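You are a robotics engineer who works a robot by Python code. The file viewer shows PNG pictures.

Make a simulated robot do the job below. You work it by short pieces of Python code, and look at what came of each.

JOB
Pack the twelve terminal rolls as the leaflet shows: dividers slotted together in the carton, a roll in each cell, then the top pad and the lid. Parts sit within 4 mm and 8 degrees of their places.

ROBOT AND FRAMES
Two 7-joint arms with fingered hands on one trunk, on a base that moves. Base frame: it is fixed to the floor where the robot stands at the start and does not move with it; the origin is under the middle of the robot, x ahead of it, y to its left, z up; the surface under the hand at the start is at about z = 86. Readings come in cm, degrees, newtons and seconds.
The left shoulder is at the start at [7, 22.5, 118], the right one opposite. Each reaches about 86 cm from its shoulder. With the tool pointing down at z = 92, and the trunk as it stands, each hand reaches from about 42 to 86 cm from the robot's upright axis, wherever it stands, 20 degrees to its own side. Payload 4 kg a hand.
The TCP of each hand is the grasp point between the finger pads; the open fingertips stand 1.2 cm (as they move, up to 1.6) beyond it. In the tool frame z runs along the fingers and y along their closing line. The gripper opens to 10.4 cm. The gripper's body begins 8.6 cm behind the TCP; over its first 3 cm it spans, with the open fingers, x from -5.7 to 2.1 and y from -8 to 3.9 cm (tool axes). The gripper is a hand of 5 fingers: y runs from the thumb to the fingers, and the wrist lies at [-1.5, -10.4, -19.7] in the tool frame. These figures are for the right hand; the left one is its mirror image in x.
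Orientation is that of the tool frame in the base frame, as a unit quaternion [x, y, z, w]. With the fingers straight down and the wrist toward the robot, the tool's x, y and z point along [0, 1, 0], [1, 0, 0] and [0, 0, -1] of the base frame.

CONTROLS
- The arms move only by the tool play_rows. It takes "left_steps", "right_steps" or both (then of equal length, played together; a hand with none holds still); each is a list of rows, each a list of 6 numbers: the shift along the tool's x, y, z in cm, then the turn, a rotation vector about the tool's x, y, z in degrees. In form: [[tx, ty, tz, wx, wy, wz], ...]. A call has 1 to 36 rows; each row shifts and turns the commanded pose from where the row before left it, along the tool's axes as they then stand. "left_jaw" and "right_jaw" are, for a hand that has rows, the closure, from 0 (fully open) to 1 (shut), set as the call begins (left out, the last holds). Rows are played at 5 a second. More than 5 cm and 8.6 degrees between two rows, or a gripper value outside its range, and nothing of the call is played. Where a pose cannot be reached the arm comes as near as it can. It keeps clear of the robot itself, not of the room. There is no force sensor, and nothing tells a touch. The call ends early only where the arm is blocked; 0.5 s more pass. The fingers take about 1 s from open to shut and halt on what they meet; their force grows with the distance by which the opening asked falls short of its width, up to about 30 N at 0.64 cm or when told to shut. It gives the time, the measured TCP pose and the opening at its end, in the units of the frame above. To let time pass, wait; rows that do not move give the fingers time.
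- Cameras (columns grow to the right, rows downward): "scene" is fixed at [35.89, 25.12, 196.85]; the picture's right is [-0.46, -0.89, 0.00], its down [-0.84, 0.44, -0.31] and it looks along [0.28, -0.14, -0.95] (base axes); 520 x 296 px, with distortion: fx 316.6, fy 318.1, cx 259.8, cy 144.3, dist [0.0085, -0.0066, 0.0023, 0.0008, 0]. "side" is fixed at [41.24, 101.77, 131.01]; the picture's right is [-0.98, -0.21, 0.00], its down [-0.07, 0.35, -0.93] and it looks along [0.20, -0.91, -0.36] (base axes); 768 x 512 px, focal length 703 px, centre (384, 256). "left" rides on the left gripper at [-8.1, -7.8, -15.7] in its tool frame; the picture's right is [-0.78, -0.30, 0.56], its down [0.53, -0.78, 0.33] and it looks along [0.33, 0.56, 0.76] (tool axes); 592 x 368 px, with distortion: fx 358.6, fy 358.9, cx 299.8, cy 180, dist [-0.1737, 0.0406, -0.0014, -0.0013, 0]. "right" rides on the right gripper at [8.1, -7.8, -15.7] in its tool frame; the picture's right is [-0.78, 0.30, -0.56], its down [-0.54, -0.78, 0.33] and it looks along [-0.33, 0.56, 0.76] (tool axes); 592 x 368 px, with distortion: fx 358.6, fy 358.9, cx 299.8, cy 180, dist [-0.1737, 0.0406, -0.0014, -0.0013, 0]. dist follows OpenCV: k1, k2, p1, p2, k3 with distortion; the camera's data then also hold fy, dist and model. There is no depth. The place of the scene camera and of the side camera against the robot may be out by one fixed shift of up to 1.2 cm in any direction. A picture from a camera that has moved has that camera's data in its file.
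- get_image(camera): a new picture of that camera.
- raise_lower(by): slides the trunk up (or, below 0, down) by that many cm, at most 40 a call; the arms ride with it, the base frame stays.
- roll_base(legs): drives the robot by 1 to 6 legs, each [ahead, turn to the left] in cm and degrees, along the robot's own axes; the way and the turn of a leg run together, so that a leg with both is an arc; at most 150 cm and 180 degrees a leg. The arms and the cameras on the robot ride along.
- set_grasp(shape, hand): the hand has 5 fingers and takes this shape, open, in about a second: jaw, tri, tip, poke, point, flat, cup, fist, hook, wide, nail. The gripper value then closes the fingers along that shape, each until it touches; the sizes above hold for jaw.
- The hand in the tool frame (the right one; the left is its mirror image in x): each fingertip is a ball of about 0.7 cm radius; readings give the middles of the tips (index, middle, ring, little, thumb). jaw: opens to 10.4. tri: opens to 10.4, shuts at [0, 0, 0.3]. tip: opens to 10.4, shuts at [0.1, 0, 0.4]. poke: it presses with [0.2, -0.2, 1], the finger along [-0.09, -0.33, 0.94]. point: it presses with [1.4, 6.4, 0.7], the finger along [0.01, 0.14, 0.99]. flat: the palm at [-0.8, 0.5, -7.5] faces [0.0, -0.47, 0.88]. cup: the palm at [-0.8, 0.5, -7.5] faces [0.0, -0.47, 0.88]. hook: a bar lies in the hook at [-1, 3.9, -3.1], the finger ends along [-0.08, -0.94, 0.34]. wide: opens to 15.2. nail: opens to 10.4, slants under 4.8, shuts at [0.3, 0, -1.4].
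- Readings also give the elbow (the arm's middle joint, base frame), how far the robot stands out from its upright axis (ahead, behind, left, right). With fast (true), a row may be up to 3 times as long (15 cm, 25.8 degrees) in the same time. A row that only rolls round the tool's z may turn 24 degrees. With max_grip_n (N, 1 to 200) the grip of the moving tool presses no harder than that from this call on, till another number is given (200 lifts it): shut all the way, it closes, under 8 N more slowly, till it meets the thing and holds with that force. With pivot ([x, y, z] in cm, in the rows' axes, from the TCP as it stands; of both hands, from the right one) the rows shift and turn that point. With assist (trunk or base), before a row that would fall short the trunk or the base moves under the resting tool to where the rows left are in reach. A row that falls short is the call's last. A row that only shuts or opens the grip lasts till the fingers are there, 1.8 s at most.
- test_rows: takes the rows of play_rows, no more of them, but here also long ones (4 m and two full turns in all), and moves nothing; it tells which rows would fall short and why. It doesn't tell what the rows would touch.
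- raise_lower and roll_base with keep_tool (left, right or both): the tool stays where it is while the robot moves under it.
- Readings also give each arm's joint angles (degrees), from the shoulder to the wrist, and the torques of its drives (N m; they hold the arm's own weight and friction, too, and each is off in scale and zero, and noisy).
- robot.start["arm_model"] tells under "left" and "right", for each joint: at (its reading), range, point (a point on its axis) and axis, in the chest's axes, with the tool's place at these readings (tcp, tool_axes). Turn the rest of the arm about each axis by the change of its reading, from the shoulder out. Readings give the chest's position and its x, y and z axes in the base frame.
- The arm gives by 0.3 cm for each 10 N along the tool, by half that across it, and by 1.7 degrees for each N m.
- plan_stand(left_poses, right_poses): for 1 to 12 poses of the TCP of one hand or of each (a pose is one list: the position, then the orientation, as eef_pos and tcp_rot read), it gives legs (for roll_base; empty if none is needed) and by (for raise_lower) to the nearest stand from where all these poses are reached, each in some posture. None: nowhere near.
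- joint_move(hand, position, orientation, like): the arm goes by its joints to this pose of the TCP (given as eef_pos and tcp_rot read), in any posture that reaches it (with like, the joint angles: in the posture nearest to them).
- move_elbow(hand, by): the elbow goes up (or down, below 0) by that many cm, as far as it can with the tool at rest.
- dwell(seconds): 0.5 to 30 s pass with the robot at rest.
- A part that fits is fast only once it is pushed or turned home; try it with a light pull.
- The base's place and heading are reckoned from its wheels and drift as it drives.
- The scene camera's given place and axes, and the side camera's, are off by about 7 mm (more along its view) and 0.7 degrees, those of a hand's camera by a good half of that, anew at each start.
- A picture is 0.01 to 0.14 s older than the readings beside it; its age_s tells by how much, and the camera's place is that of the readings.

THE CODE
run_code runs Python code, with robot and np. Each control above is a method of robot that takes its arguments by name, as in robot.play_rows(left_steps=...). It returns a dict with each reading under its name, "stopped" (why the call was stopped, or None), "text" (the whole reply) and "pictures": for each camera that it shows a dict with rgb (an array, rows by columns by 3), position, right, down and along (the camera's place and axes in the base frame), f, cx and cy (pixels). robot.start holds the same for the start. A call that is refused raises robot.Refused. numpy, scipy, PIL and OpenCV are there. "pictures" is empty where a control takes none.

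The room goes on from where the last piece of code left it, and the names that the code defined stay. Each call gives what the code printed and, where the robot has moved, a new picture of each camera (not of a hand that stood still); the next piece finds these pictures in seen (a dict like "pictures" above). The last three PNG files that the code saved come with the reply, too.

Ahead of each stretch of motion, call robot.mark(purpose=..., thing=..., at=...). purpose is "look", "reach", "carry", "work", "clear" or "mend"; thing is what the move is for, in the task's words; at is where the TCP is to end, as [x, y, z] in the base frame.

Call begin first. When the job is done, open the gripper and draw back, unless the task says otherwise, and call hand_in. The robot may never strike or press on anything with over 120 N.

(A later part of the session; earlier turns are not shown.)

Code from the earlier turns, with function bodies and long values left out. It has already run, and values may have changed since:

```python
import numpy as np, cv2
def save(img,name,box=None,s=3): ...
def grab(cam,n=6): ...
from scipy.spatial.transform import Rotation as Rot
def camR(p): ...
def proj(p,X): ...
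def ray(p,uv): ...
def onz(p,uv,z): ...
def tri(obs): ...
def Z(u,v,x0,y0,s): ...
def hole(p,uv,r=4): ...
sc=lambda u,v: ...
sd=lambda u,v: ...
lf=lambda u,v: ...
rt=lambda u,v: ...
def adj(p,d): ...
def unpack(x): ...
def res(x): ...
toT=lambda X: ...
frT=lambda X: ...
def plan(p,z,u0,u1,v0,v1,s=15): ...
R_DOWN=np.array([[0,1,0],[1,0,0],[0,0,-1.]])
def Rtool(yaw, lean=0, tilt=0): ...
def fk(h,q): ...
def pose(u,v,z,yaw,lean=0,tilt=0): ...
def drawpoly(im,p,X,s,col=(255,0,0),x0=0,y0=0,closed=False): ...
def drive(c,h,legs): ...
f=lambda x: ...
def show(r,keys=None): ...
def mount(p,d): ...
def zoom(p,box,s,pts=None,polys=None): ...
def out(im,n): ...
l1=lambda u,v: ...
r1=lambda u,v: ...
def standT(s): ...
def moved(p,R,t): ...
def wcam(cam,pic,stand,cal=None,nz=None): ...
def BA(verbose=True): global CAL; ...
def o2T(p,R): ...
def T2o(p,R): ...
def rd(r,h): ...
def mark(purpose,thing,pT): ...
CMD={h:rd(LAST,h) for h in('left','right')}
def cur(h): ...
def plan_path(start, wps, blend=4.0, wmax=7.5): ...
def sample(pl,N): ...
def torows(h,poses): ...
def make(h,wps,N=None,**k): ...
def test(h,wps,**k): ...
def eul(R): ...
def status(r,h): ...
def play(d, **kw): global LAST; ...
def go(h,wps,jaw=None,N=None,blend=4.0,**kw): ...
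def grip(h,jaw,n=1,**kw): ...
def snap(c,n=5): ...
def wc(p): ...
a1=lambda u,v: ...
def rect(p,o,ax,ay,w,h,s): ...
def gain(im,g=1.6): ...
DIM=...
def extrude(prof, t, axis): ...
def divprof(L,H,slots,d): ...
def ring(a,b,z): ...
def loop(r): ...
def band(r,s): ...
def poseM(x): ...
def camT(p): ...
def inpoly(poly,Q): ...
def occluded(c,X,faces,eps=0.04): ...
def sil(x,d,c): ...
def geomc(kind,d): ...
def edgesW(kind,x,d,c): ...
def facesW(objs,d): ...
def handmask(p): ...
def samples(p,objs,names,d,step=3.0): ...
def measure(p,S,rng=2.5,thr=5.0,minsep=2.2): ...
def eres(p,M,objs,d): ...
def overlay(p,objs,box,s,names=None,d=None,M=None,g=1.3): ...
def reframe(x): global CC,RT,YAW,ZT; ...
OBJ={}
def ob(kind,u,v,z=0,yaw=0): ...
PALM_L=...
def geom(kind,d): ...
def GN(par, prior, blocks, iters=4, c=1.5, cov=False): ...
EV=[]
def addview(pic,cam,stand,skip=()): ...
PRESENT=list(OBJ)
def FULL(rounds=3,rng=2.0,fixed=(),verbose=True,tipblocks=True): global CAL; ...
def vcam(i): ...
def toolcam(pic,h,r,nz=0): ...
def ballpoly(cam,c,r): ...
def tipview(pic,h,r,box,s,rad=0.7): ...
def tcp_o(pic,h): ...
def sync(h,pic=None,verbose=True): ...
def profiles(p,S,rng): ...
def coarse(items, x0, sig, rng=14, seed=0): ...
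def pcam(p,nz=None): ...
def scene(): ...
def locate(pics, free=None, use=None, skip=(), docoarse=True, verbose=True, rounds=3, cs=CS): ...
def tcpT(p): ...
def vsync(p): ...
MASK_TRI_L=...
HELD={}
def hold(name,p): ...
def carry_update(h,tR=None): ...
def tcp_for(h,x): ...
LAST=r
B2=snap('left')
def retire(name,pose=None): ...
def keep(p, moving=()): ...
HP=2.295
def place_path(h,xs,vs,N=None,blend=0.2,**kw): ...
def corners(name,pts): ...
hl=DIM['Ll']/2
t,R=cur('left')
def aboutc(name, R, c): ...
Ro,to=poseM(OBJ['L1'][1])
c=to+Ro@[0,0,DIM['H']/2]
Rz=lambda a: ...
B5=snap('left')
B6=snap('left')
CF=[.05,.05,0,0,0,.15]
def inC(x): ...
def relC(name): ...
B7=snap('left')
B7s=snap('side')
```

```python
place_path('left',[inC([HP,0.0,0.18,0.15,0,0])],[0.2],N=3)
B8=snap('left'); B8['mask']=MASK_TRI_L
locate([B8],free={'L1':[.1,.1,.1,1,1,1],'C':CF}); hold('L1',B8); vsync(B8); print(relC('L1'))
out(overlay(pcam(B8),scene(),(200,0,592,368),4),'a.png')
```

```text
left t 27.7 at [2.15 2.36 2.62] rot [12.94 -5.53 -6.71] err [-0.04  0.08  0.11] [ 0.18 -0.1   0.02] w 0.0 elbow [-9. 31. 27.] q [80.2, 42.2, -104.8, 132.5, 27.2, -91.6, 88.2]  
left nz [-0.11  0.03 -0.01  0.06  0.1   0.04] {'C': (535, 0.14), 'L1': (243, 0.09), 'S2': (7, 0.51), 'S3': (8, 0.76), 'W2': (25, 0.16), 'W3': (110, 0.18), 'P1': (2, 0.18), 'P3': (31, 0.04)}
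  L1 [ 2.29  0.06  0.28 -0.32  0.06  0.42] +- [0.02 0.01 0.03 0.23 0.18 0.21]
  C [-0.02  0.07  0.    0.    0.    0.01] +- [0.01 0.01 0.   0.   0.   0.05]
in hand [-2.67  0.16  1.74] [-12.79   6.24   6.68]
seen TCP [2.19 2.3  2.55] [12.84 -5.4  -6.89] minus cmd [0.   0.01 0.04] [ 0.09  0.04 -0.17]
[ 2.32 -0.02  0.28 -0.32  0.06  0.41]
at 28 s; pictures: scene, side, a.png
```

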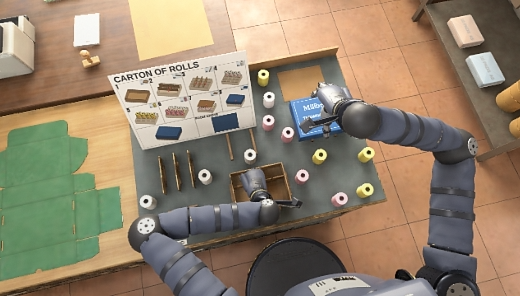

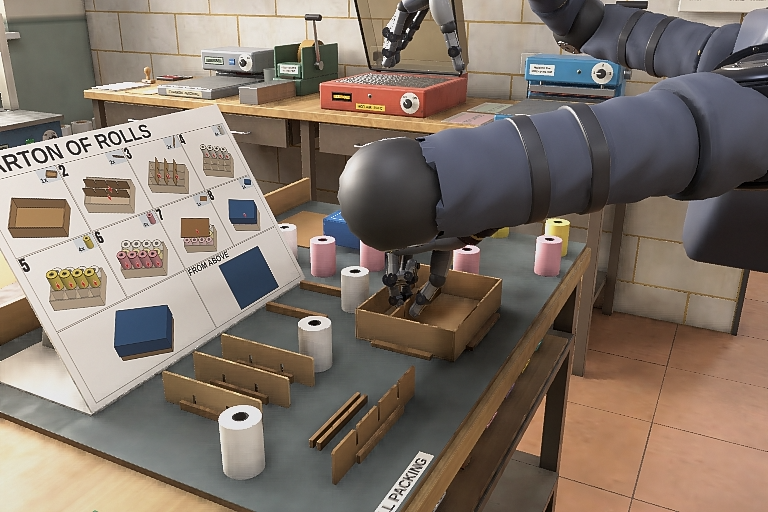

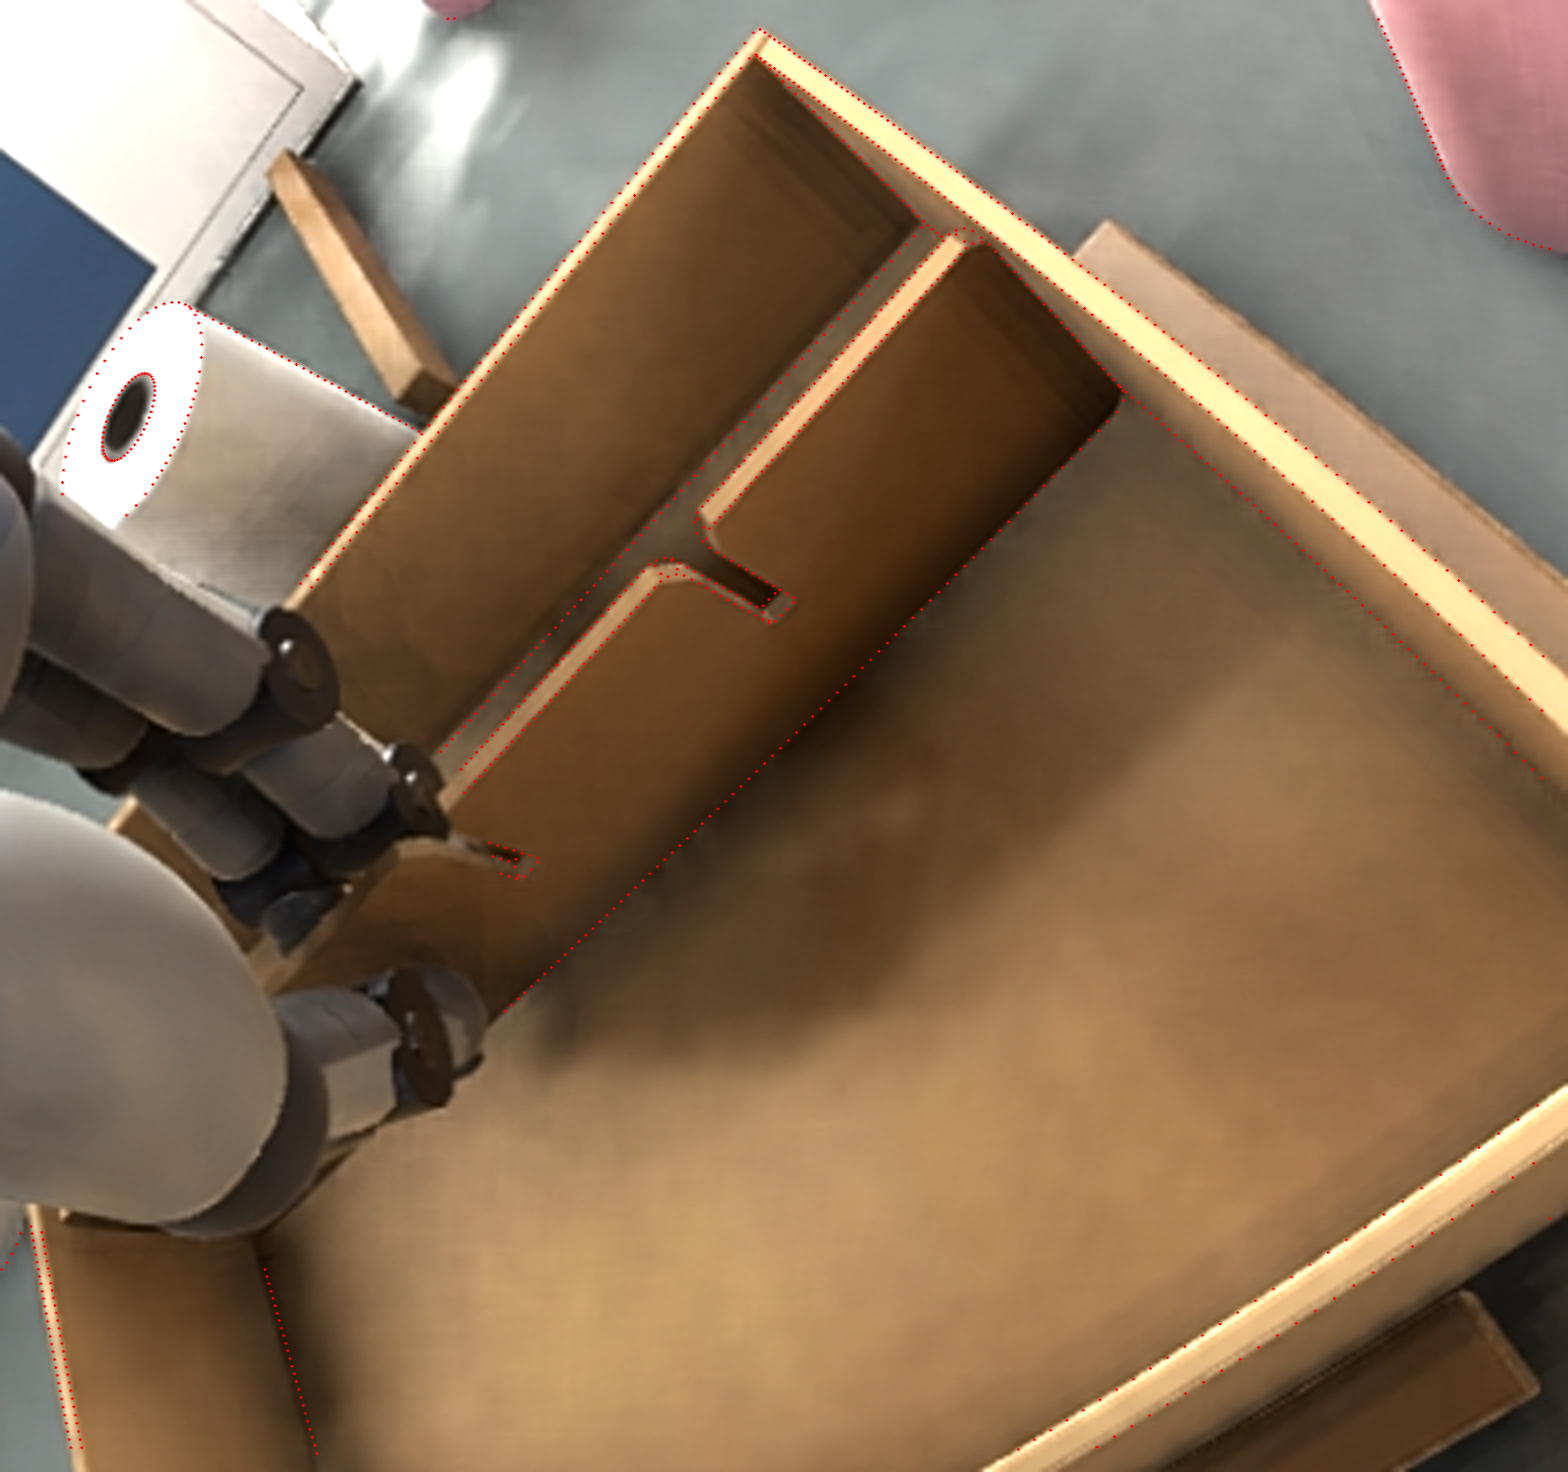

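```python
mark('clear','long divider',[2.2,2.3,8])
r=grip('left',0.78,n=2); print(r['left_fingertips'])
B9=snap('left'); MASK_OPEN_L=[PALM_L,[[205,112],[280,135],[310,170],[322,215],[285,240],[200,195]],[[265,255],[325,250],[335,285],[315,310],[280,322]]]; B9['mask']=MASK_OPEN_L; B9['nz']=B8['nz'].copy()
x=OBJ['L1'][1].copy(); x[2]=0.24; x[3]=0; OBJ['L1']=('L',x)
STANDING_L=[.15,.1,0.02,0,1.5,.7]
locate([B9],free={'L1':STANDING_L,'C':CF}); vsync(B9); print(relC('L1'))
out(overlay(pcam(B9),scene(),(200,0,592,368),4),'a.png')
```

```text
left t 29.4 at [2.14 2.39 2.68] rot [12.92 -5.37 -6.78] err [-0.05  0.09  0.13] [0.09 0.03 0.12] w 2.3 elbow [-9. 31. 27.] q [80.2, 42.4, -104.9, 132.5, 27.2, -91.4, 88.2]  
[[-0.9, 1.95, 0.37], [0.93, 1.84, 0.41], [2.51, -0.78, -5.58], [3.59, -0.67, -6.23], [-0.05, -1.91, 0.3]]
left nz [-0.05 -0.03  0.01  0.08  0.13  0.06] {'C': (519, 0.18), 'L1': (272, 0.08), 'S2': (7, 0.33), 'S3': (8, 0.43), 'W2': (22, 0.18), 'W3': (104, 0.17), 'P3': (29, 0.05)}
  L1 [2.29 0.1  0.25 0.   0.89 0.44] +- [0.02 0.01 0.02 0.   0.16 0.08]
  C [-0.02  0.07  0.    0.    0.    0.01] +- [0.01 0.01 0.   0.   0.   0.05]
seen TCP [2.2  2.39 2.54] [12.82 -5.31 -6.89] minus cmd [ 0.01  0.09 -0.01] [-0.01  0.1  -0.  ]
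[2.32 0.03 0.25 0.   0.89 0.43]
at 29 s; pictures: scene, left, side, a.png
```

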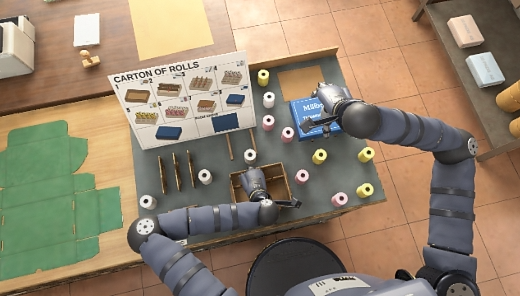

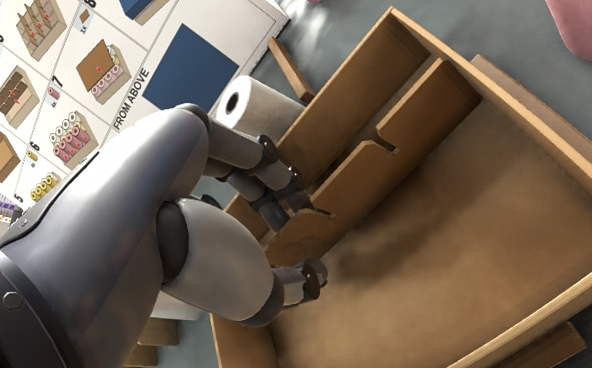

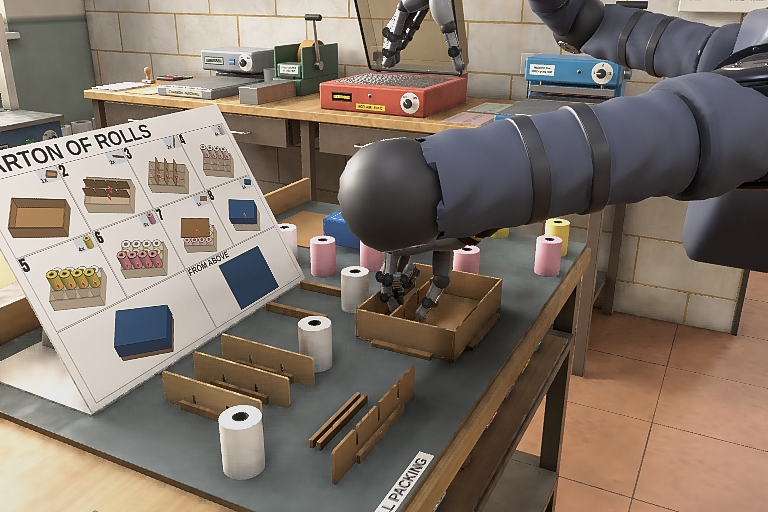

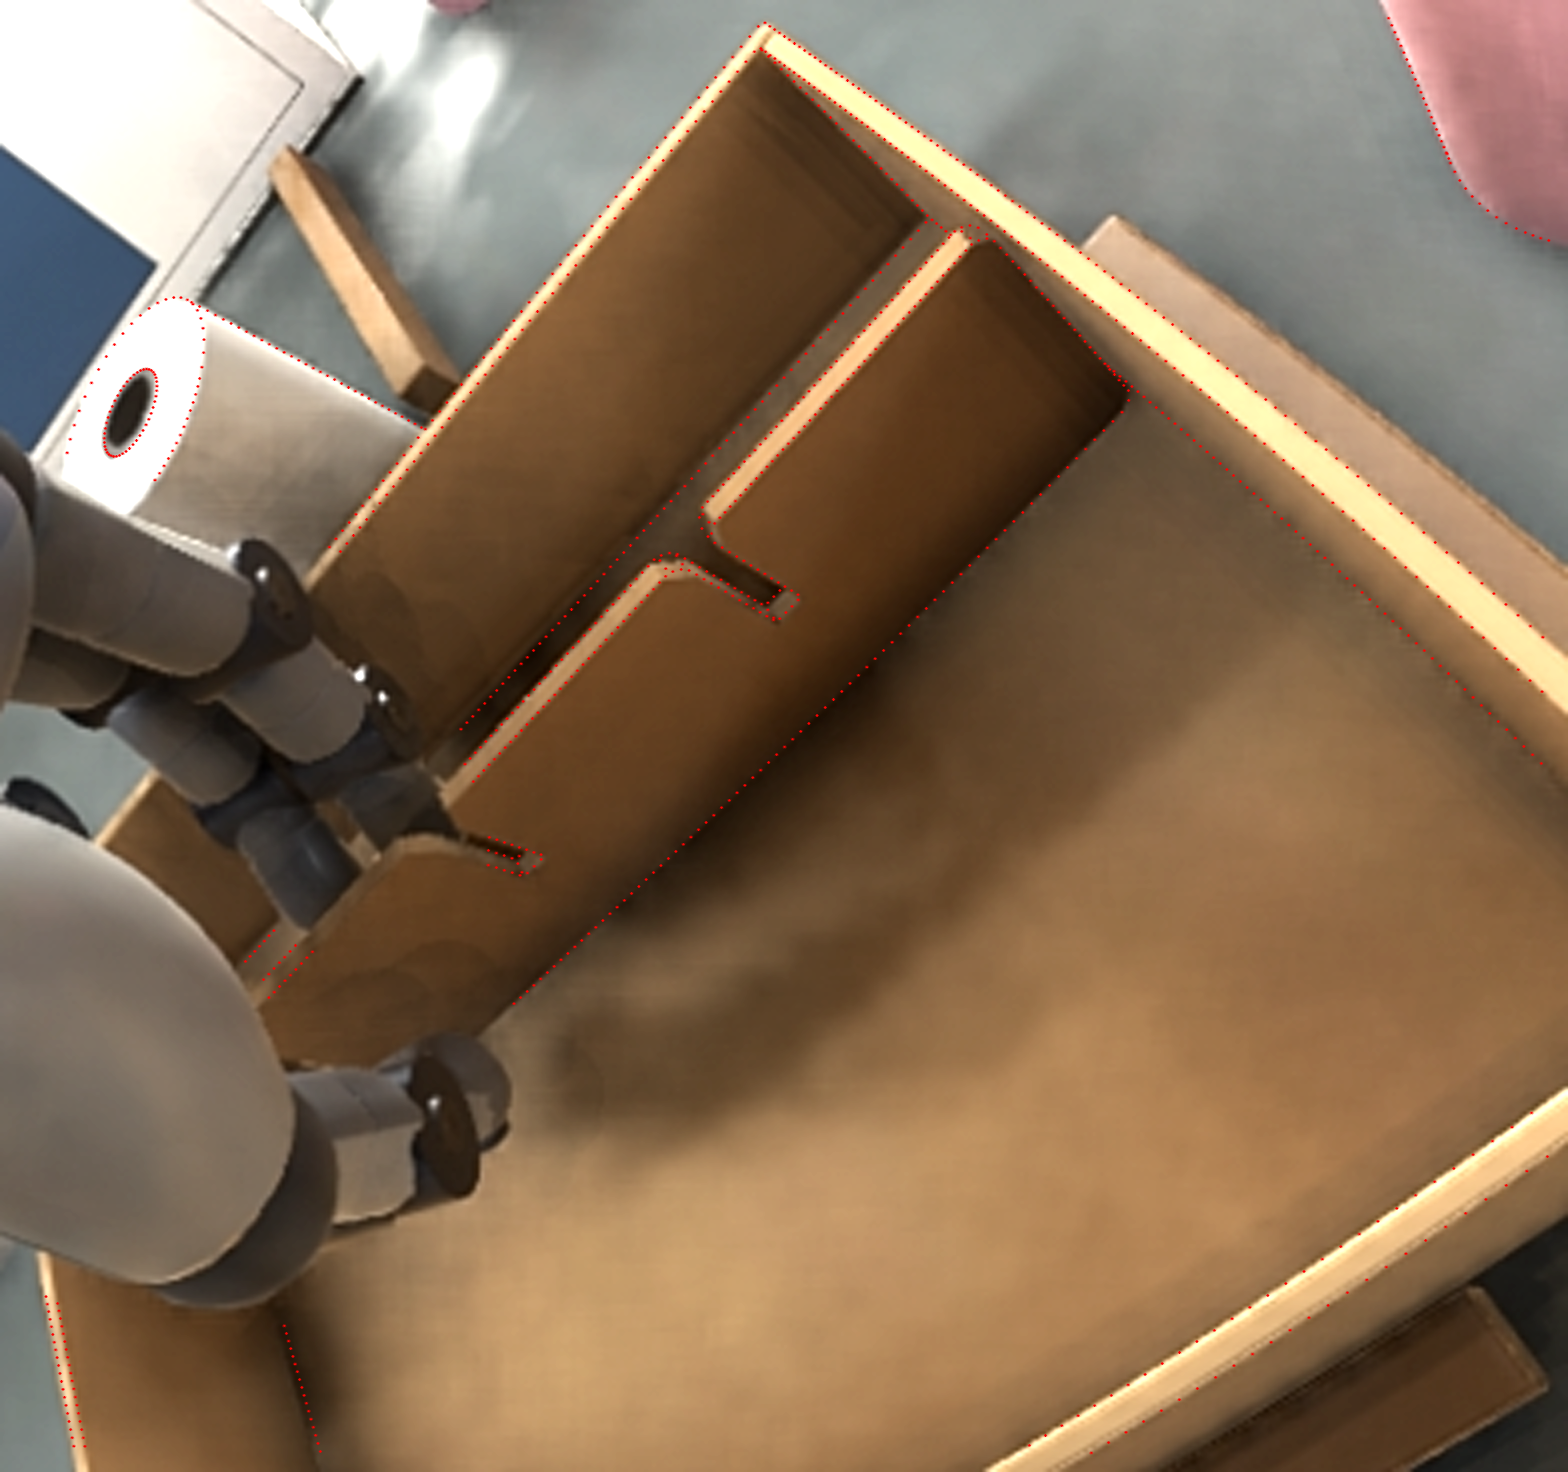

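```python
keep(B9,['L1','C'])
EV.pop()
def nominal(h,name,d,rot,Rt0=R_DOWN):
    HELD[h]=(name,np.array(d,float),R_DOWN.T@Rot.from_rotvec(np.radians(rot)).as_matrix()@R_DOWN@Rt0.T)
retire('L2'); retire('C',B2['objs']['C'])
nominal('left','L2',[-2.15,-0.1,3.2],[0,5.0,3.0])
x=OBJ['L2'][1].copy(); x[3:5]=0; g,Rg=tcp_for('left',x); print(g,eul(Rg))
p0,R0=cur('left'); mark('reach','long divider',g)
go('left',[(p0+[0,0,3.2],None,1.6,1.0),(p0+[-0.5,1.5,7],R0,3,2.5),(g+[0,-1.5,6.5],Rg,4.5,3.5),(g+[0,0,2],None,2.5,1),(g,None,1.2)])
C1=snap('left'); C1['mask']=MASK_OPEN_L
locate([C1]); vsync(C1); print(g)
out(overlay(pcam(C1),scene(),(200,0,592,368),4),'a.png')
```

```text
[-5.62 29.27  3.2 ] [ 0.13 -5.   -2.99]
Traceback (most recent call last):
  File "code32", line 10, in <module>
    go('left',[(p0+[0,0,3.2],None,1.6,1.0),(p0+[-0.5,1.5,7],R0,3,2.5),(g+[0,-1.5,6.5],Rg,4.5,3.5),(g+[0,0,2],None,2.5,1),(g,None,1.2)])
    ~~^^^^^^^^^^^^^^^^^^^^^^^^^^^^^^^^^^^^^^^^^^^^^^^^^^^^^^^^^^^^^^^^^^^^^^^^^^^^^^^^^^^^^^^^^^^^^^^^^^^^^^^^^^^^^^^^^^^^^^^^^^^^^^^^^
  File "code12", line 60, in go
    if 'every row' not in t['text']: raise RuntimeError(t['text'])
                                     ^^^^^^^^^^^^^^^^^^^^^^^^^^^^^
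RuntimeError: left hand would fall short: row 6, 7, 8, 9, 10 (row 6: joint 4 at its end (1 is at the shoulder); short by 3.4 cm and 2.0 degrees; another posture of the arm reaches the last pose; with assist the robot looks for a place from which the rows are in reach)
left fingertips at the last pose, as now bent (base frame): [[57.5, 41.8, 89.9], [57.9, 43.6, 89.9], [55.4, 46.0, 95.7], [55.8, 47.2, 96.4], [54.1, 43.8, 89.7]]
at 29 s; pictures: scene, side
```

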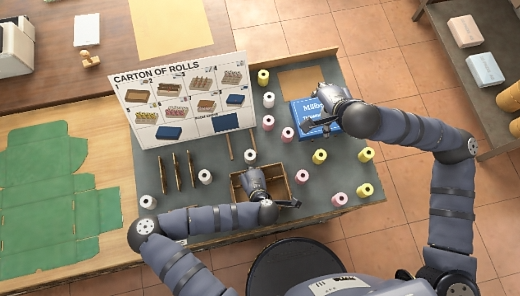

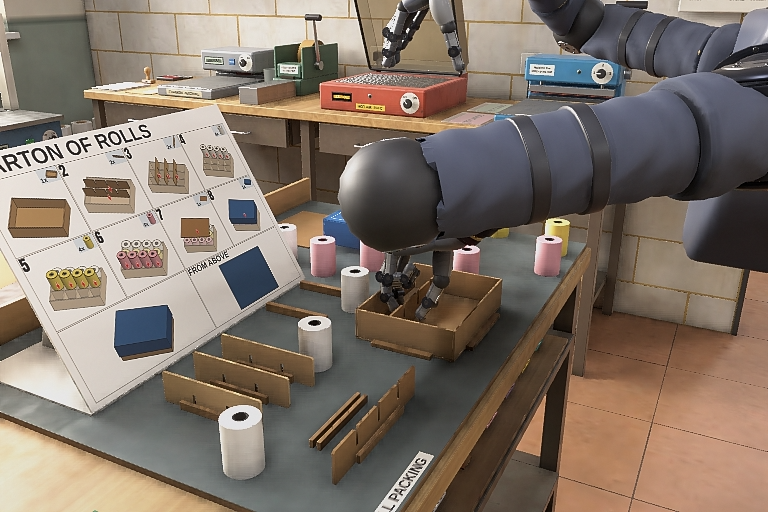

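```python
def trunk(by,**kw):
    global LAST
    z0=LAST['chest position'][2]; r=robot.raise_lower(by=by,**kw); LAST=r
    for h in('left','right'):
        if kw.get('keep_tool') not in(h,'both'): CMD[h]=(CMD[h][0]+[0,0,by],CMD[h][1])
        status(r,h)
    print('chest',r['chest position'],r['chest position'][2]-z0)
mark('clear','long divider',cur('left')[0]+[0,0,11])
trunk(11)
p0,R0=cur('left'); mark('reach','long divider',g)
wp=[(g+[2,-8,7.5],Rg,4.5,6),(g+[0,0,4],None,3,2),(g,None,1.2)]
print(test('left',wp))
```

```text
left t 31.4 at [ 2.14  2.37 13.5 ] rot [12.92 -5.37 -6.78] err [-0.06 -0.02 -0.03] [ 0.1  -0.07  0.12] w 2.31 elbow [-9. 31. 39.] q [80.7, 42.2, -105.6, 132.4, 27.2, -91.1, 88.7]  
right t 31.4 at [ 10.2  -18.4   43.59] rot [ 0.09 -0.07 -2.15] err [ 0.09 -0.05 -0.12] [0. 0. 0.] w 10.41 elbow [ -7. -46.  48.] q [97.5, 22.9, -62.8, 100.0, -115.3, 107.7, -113.4]  
chest [9.45, 14.06, 130.31] 11.049999999999997
13 rows: every row is in reach
True
at 31 s; pictures: scene, right, left, side
```

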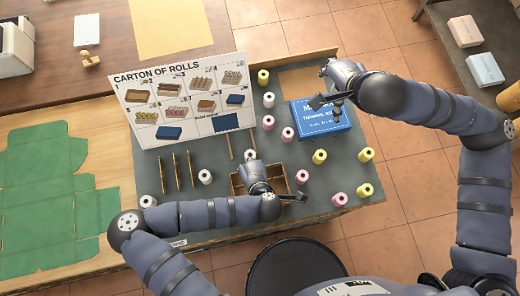

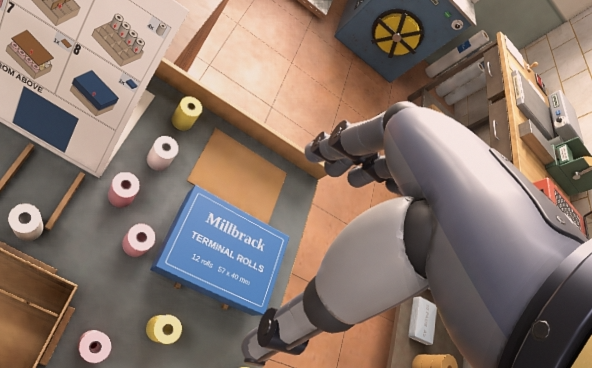

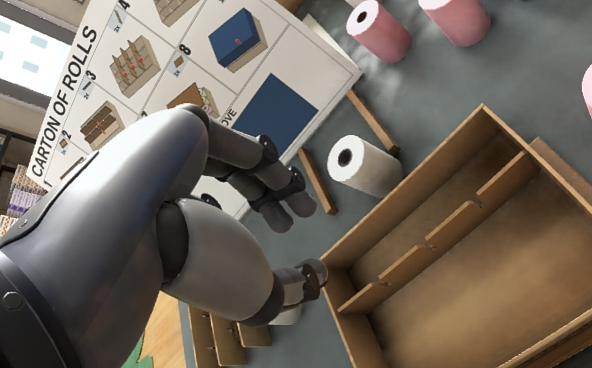

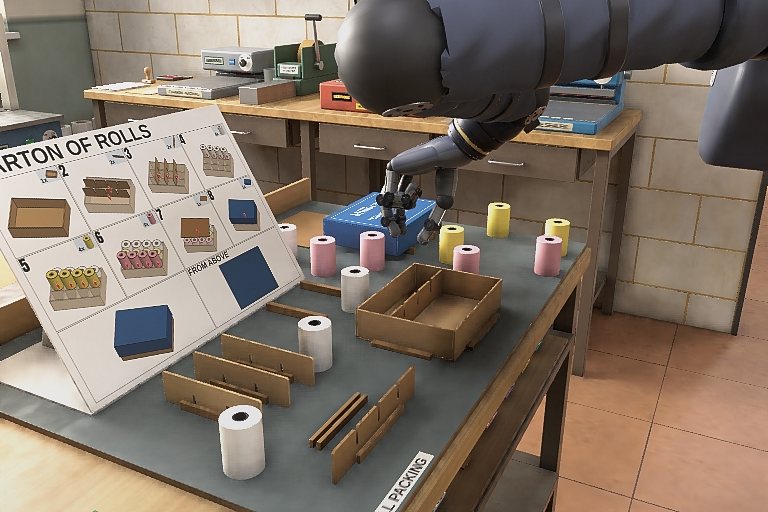

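```python
C0p=snap('left'); C0p['mask']=MASK_OPEN_L+[[[0,150],[130,0],[0,0]]]
locate([C0p],free={'L1':[.1,.1,0.02,0,.1,.5],'C':CF},skip=('S1','S2','S3','W1','W2','L2','W4','Y1','lid','pad')); print(relC('L1')); vsync(C0p)
out(overlay(pcam(C0p),scene(),(300,80,592,368),5),'a.png')
go('left',wp)
C1=snap('left'); C1['mask']=MASK_OPEN_L
locate([C1]); vsync(C1); print(g)
out(overlay(pcam(C1),scene(),(200,0,592,368),4),'b.png')
```

```text
left nz [-0.01 -0.11  0.09  0.06  0.11 -0.01] {'C': (559, 0.09), 'L1': (300, 0.1), 'W3': (140, 0.19), 'P1': (133, 0.21), 'P2': (57, 0.25), 'P3': (9, 0.04)}
  L1 [2.28 0.08 0.25 0.   0.76 0.6 ] +- [0.01 0.02 0.02 0.   0.08 0.07]
  C [-0.01  0.05  0.    0.    0.    0.09] +- [0.01 0.01 0.   0.   0.   0.06]
[2.28 0.03 0.25 0.   0.76 0.5 ]
seen TCP [ 2.21  2.35 13.5 ] [12.72 -5.34 -6.79] minus cmd [ 0.01 -0.04 -0.04] [-0.1  -0.02  0.09]
left t 34.4 at [-5.67 29.26  3.28] rot [ 0.49 -5.34 -2.93] err [-0.05 -0.01  0.08] [ 0.34 -0.36  0.1 ] w 2.31 elbow [-36.  44.  43.] q [76.3, 96.8, -125.3, 123.0, -2.6, -27.3, 87.6]  
left nz [ 0.12  0.06 -0.15  0.06  0.01 -0.04] {'L2': (252, 0.11), 'S1': (70, 0.08), 'S2': (105, 0.09), 'S3': (91, 0.15), 'W2': (45, 0.1)}
seen TCP [-5.76 29.36  3.26] [ 0.47 -5.42 -2.9 ] minus cmd [-0.14  0.08  0.05] [ 0.31 -0.44  0.12]
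[-5.62 29.27  3.2 ]
at 34 s; pictures: scene, left, side, a.png, b.png
```

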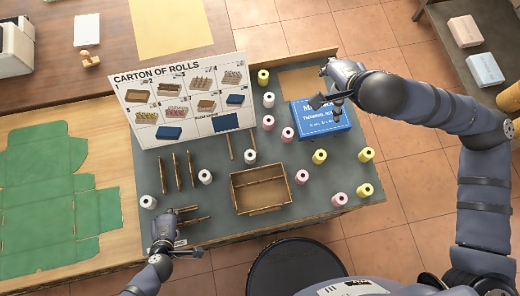

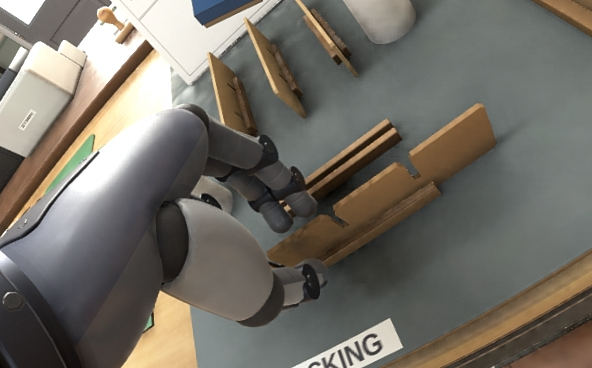

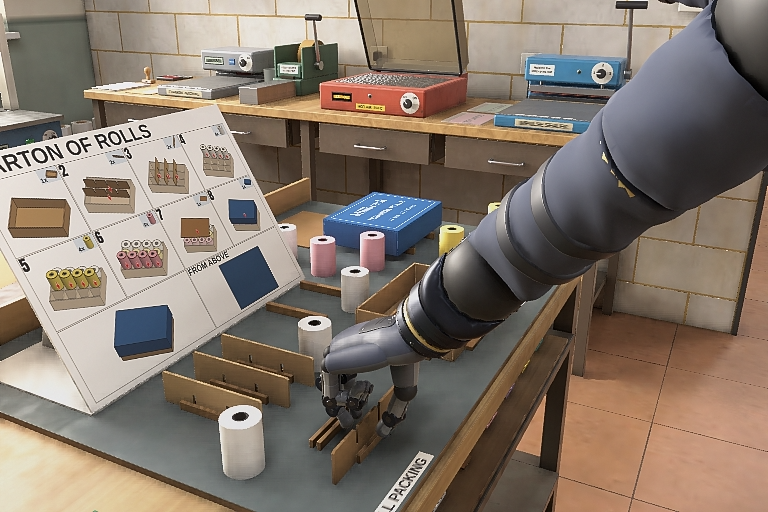

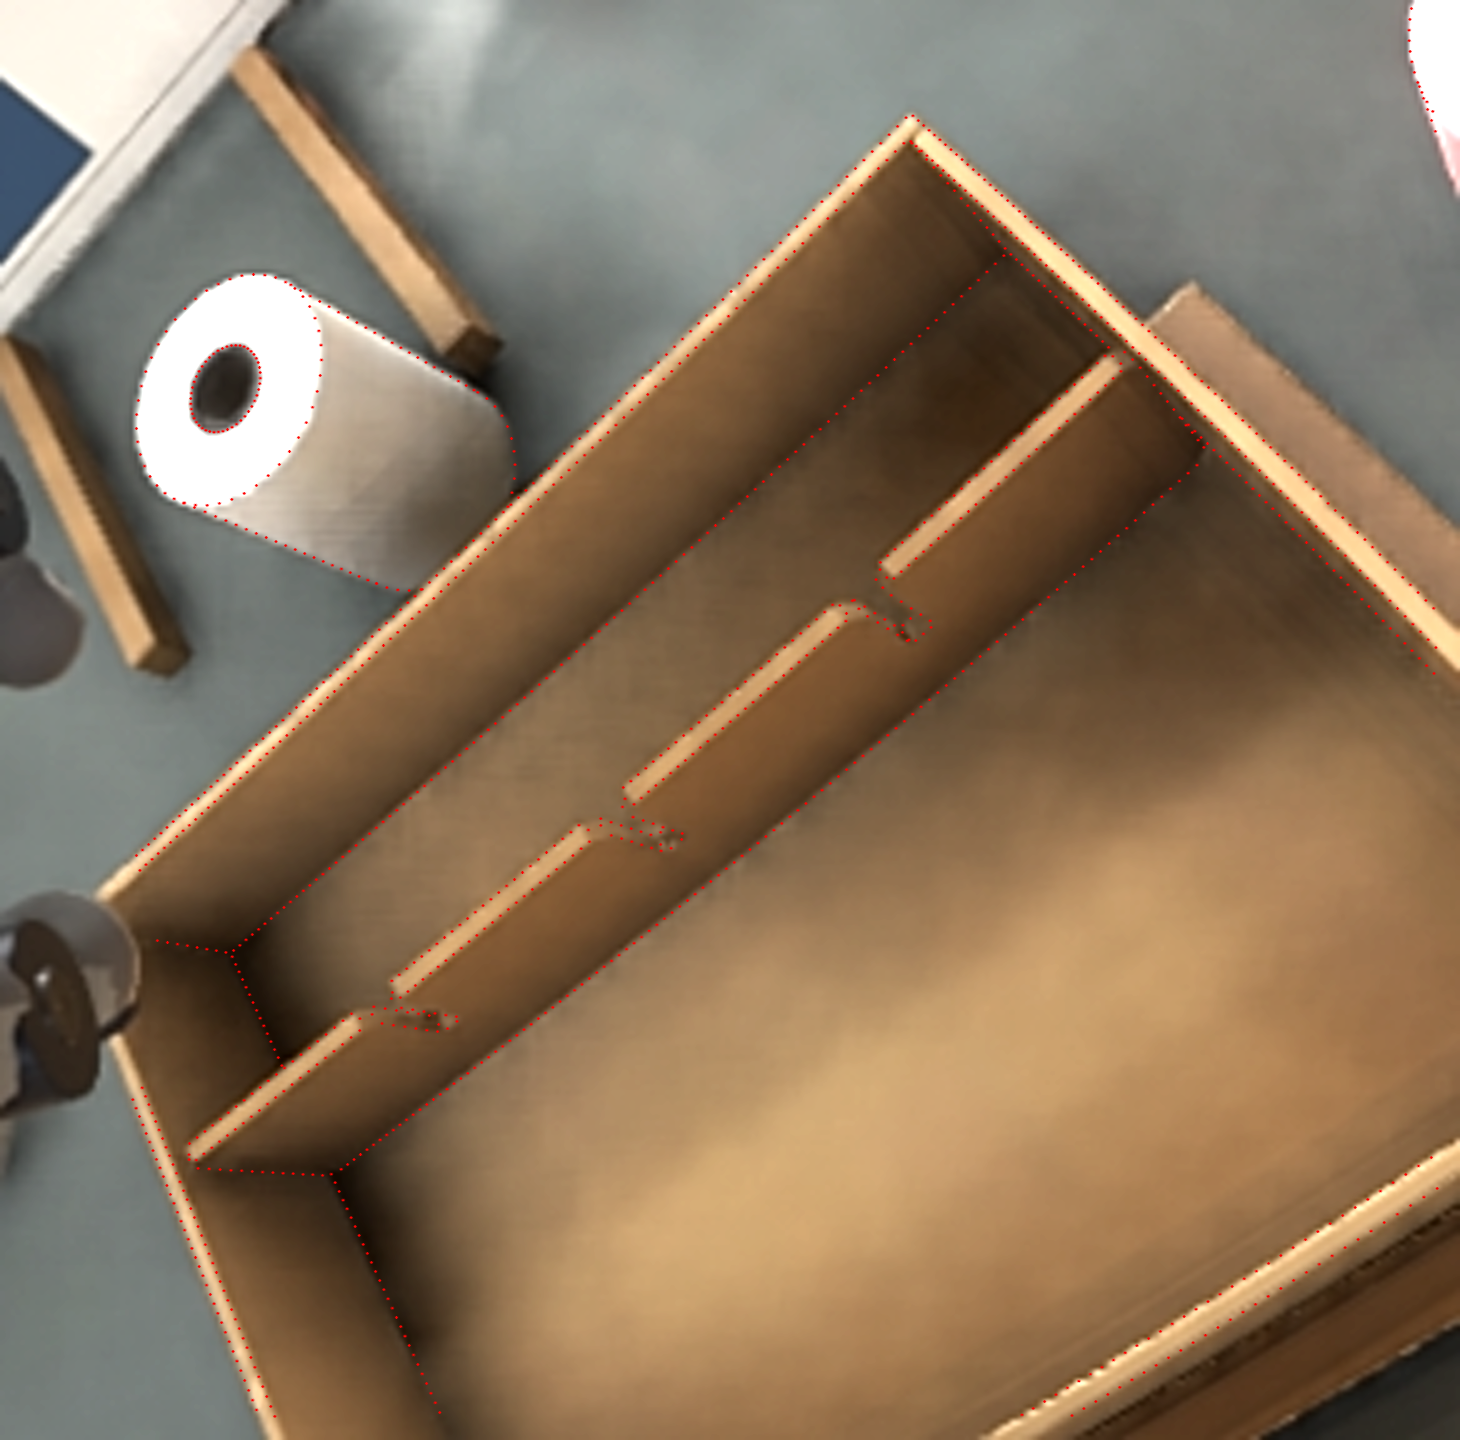

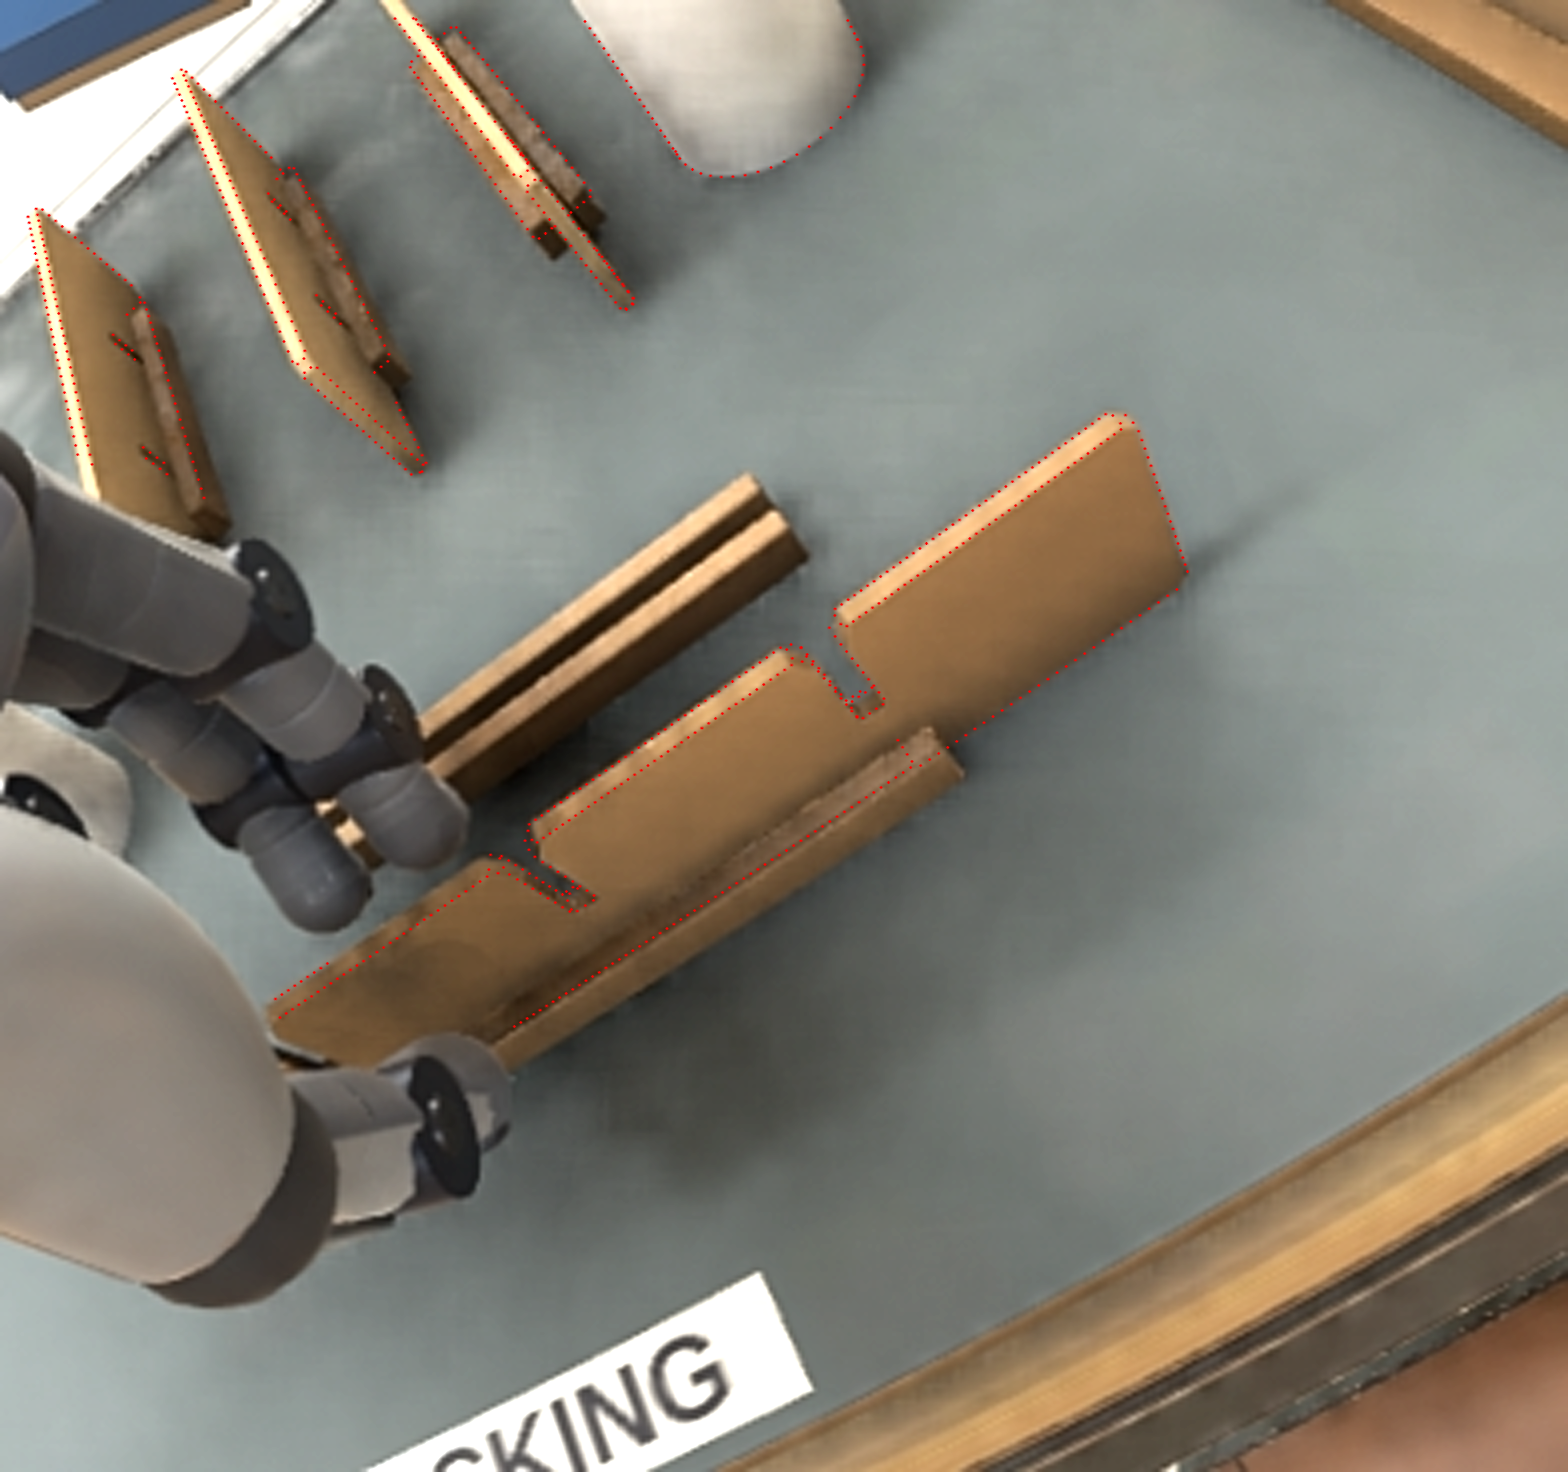

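```python
x=OBJ['L1'][1].copy(); x[4]=0.3; OBJ['L1']=('L',x)
go('left',[(g,Rg,0.3)],jaw=1.0,N=2,max_grip_n=6); print(LAST['left_fingertips'])
C2=snap('left'); C2['mask']=MASK_TRI_L
locate([C2],free={'L2':[.1,.1,.05,.5,2,1]}); hold('L2',C2); vsync(C2)
assert LAST['left_gripper_width']<0.6
p0,R0=cur('left'); pt,Rt=tcp_for('left',inC([-HP,0,4.9,0,0,12])); mark('carry','long divider',pt-[0,0,4.7])
go('left',[(p0+[0,0,1.6],None,1.0,0.8),(p0+[0.8,-1,6],None,3),(pt+[0.5,3,1.2],Rt,4),(pt,None,1.5)],blend=3)
carry_update('left'); PRESENT.remove('bL2')
C3=snap('left'); C3['mask']=MASK_TRI_L; print(LAST['left_fingertips'])
locate([C3],free={'L2':[.2,.2,.15,1.5,2,2]}); hold('L2',C3); vsync(C3); print(relC('L2'))
out(overlay(pcam(C3),scene(),(200,0,592,368),4),'a.png')
```

```text
left t 35.3 at [-5.57 29.34  3.34] rot [ 0.16 -4.81 -2.82] err [0.05 0.06 0.14] [0.04 0.18 0.18] w 0.49 elbow [-36.  44.  43.] q [75.9, 96.5, -124.4, 122.7, -0.3, -26.9, 86.0]  
[[-0.85, 0.85, 0.39], [0.9, 0.73, 0.38], [2.48, -0.67, -5.5], [3.6, -0.83, -6.16], [-0.03, -1.19, 0.3]]
left nz [ 0.06 -0.03  0.01  0.03  0.04 -0.01] {'L2': (221, 0.1), 'S1': (77, 0.08), 'S2': (110, 0.08), 'S3': (91, 0.15), 'W2': (46, 0.08)}
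  L2 [-5.57 27.12 -0.    0.   -1.96  0.01] +- [0.03 0.02 0.03 0.27 0.25 0.19]
in hand [-2.18 -0.09  3.29] [0.08 2.86 2.88]
seen TCP [-5.65 29.31  3.29] [ 0.09 -4.82 -2.87] minus cmd [-0.03  0.03  0.09] [-0.03  0.18  0.12]
left t 38.5 at [-2.65  2.1   8.19] rot [-0.11 -2.84  9.01] err [ 0.08 -0.09  0.  ] [-0.1  -0.   -0.21] w 0.01 elbow [-10.  31.  34.] q [71.1, 43.7, -108.0, 135.1, 20.1, -92.6, 110.7]  
[[-0.94, 0.39, 0.34], [0.81, 0.38, 0.43], [2.51, -0.43, -6.67], [3.69, -0.51, -7.08], [-0.01, -1.03, 0.33]]
left nz [ 0.07 -0.08  0.06  0.02 -0.05 -0.06] {'C': (715, 0.27), 'L1': (147, 0.29), 'L2': (264, 0.09), 'W3': (134, 0.18), 'P1': (10, 0.1), 'P2': (14, 0.12), 'P3': (78, 0.27)}
  L2 [-2.36 -0.18  4.93 -0.81  0.82  9.18] +- [0.02 0.01 0.04 0.36 0.14 0.2 ]
in hand [-2.22 -0.28  3.24] [-0.63  3.78  0.37]
seen TCP [-2.59  2.03  8.18] [-0.1  -2.91  8.83] minus cmd [ 0.14 -0.16 -0.01] [-0.08 -0.06 -0.39]
[-2.36 -0.23  4.93 -0.81  0.82  9.08]
at 38 s; pictures: scene, left, side, a.png
```

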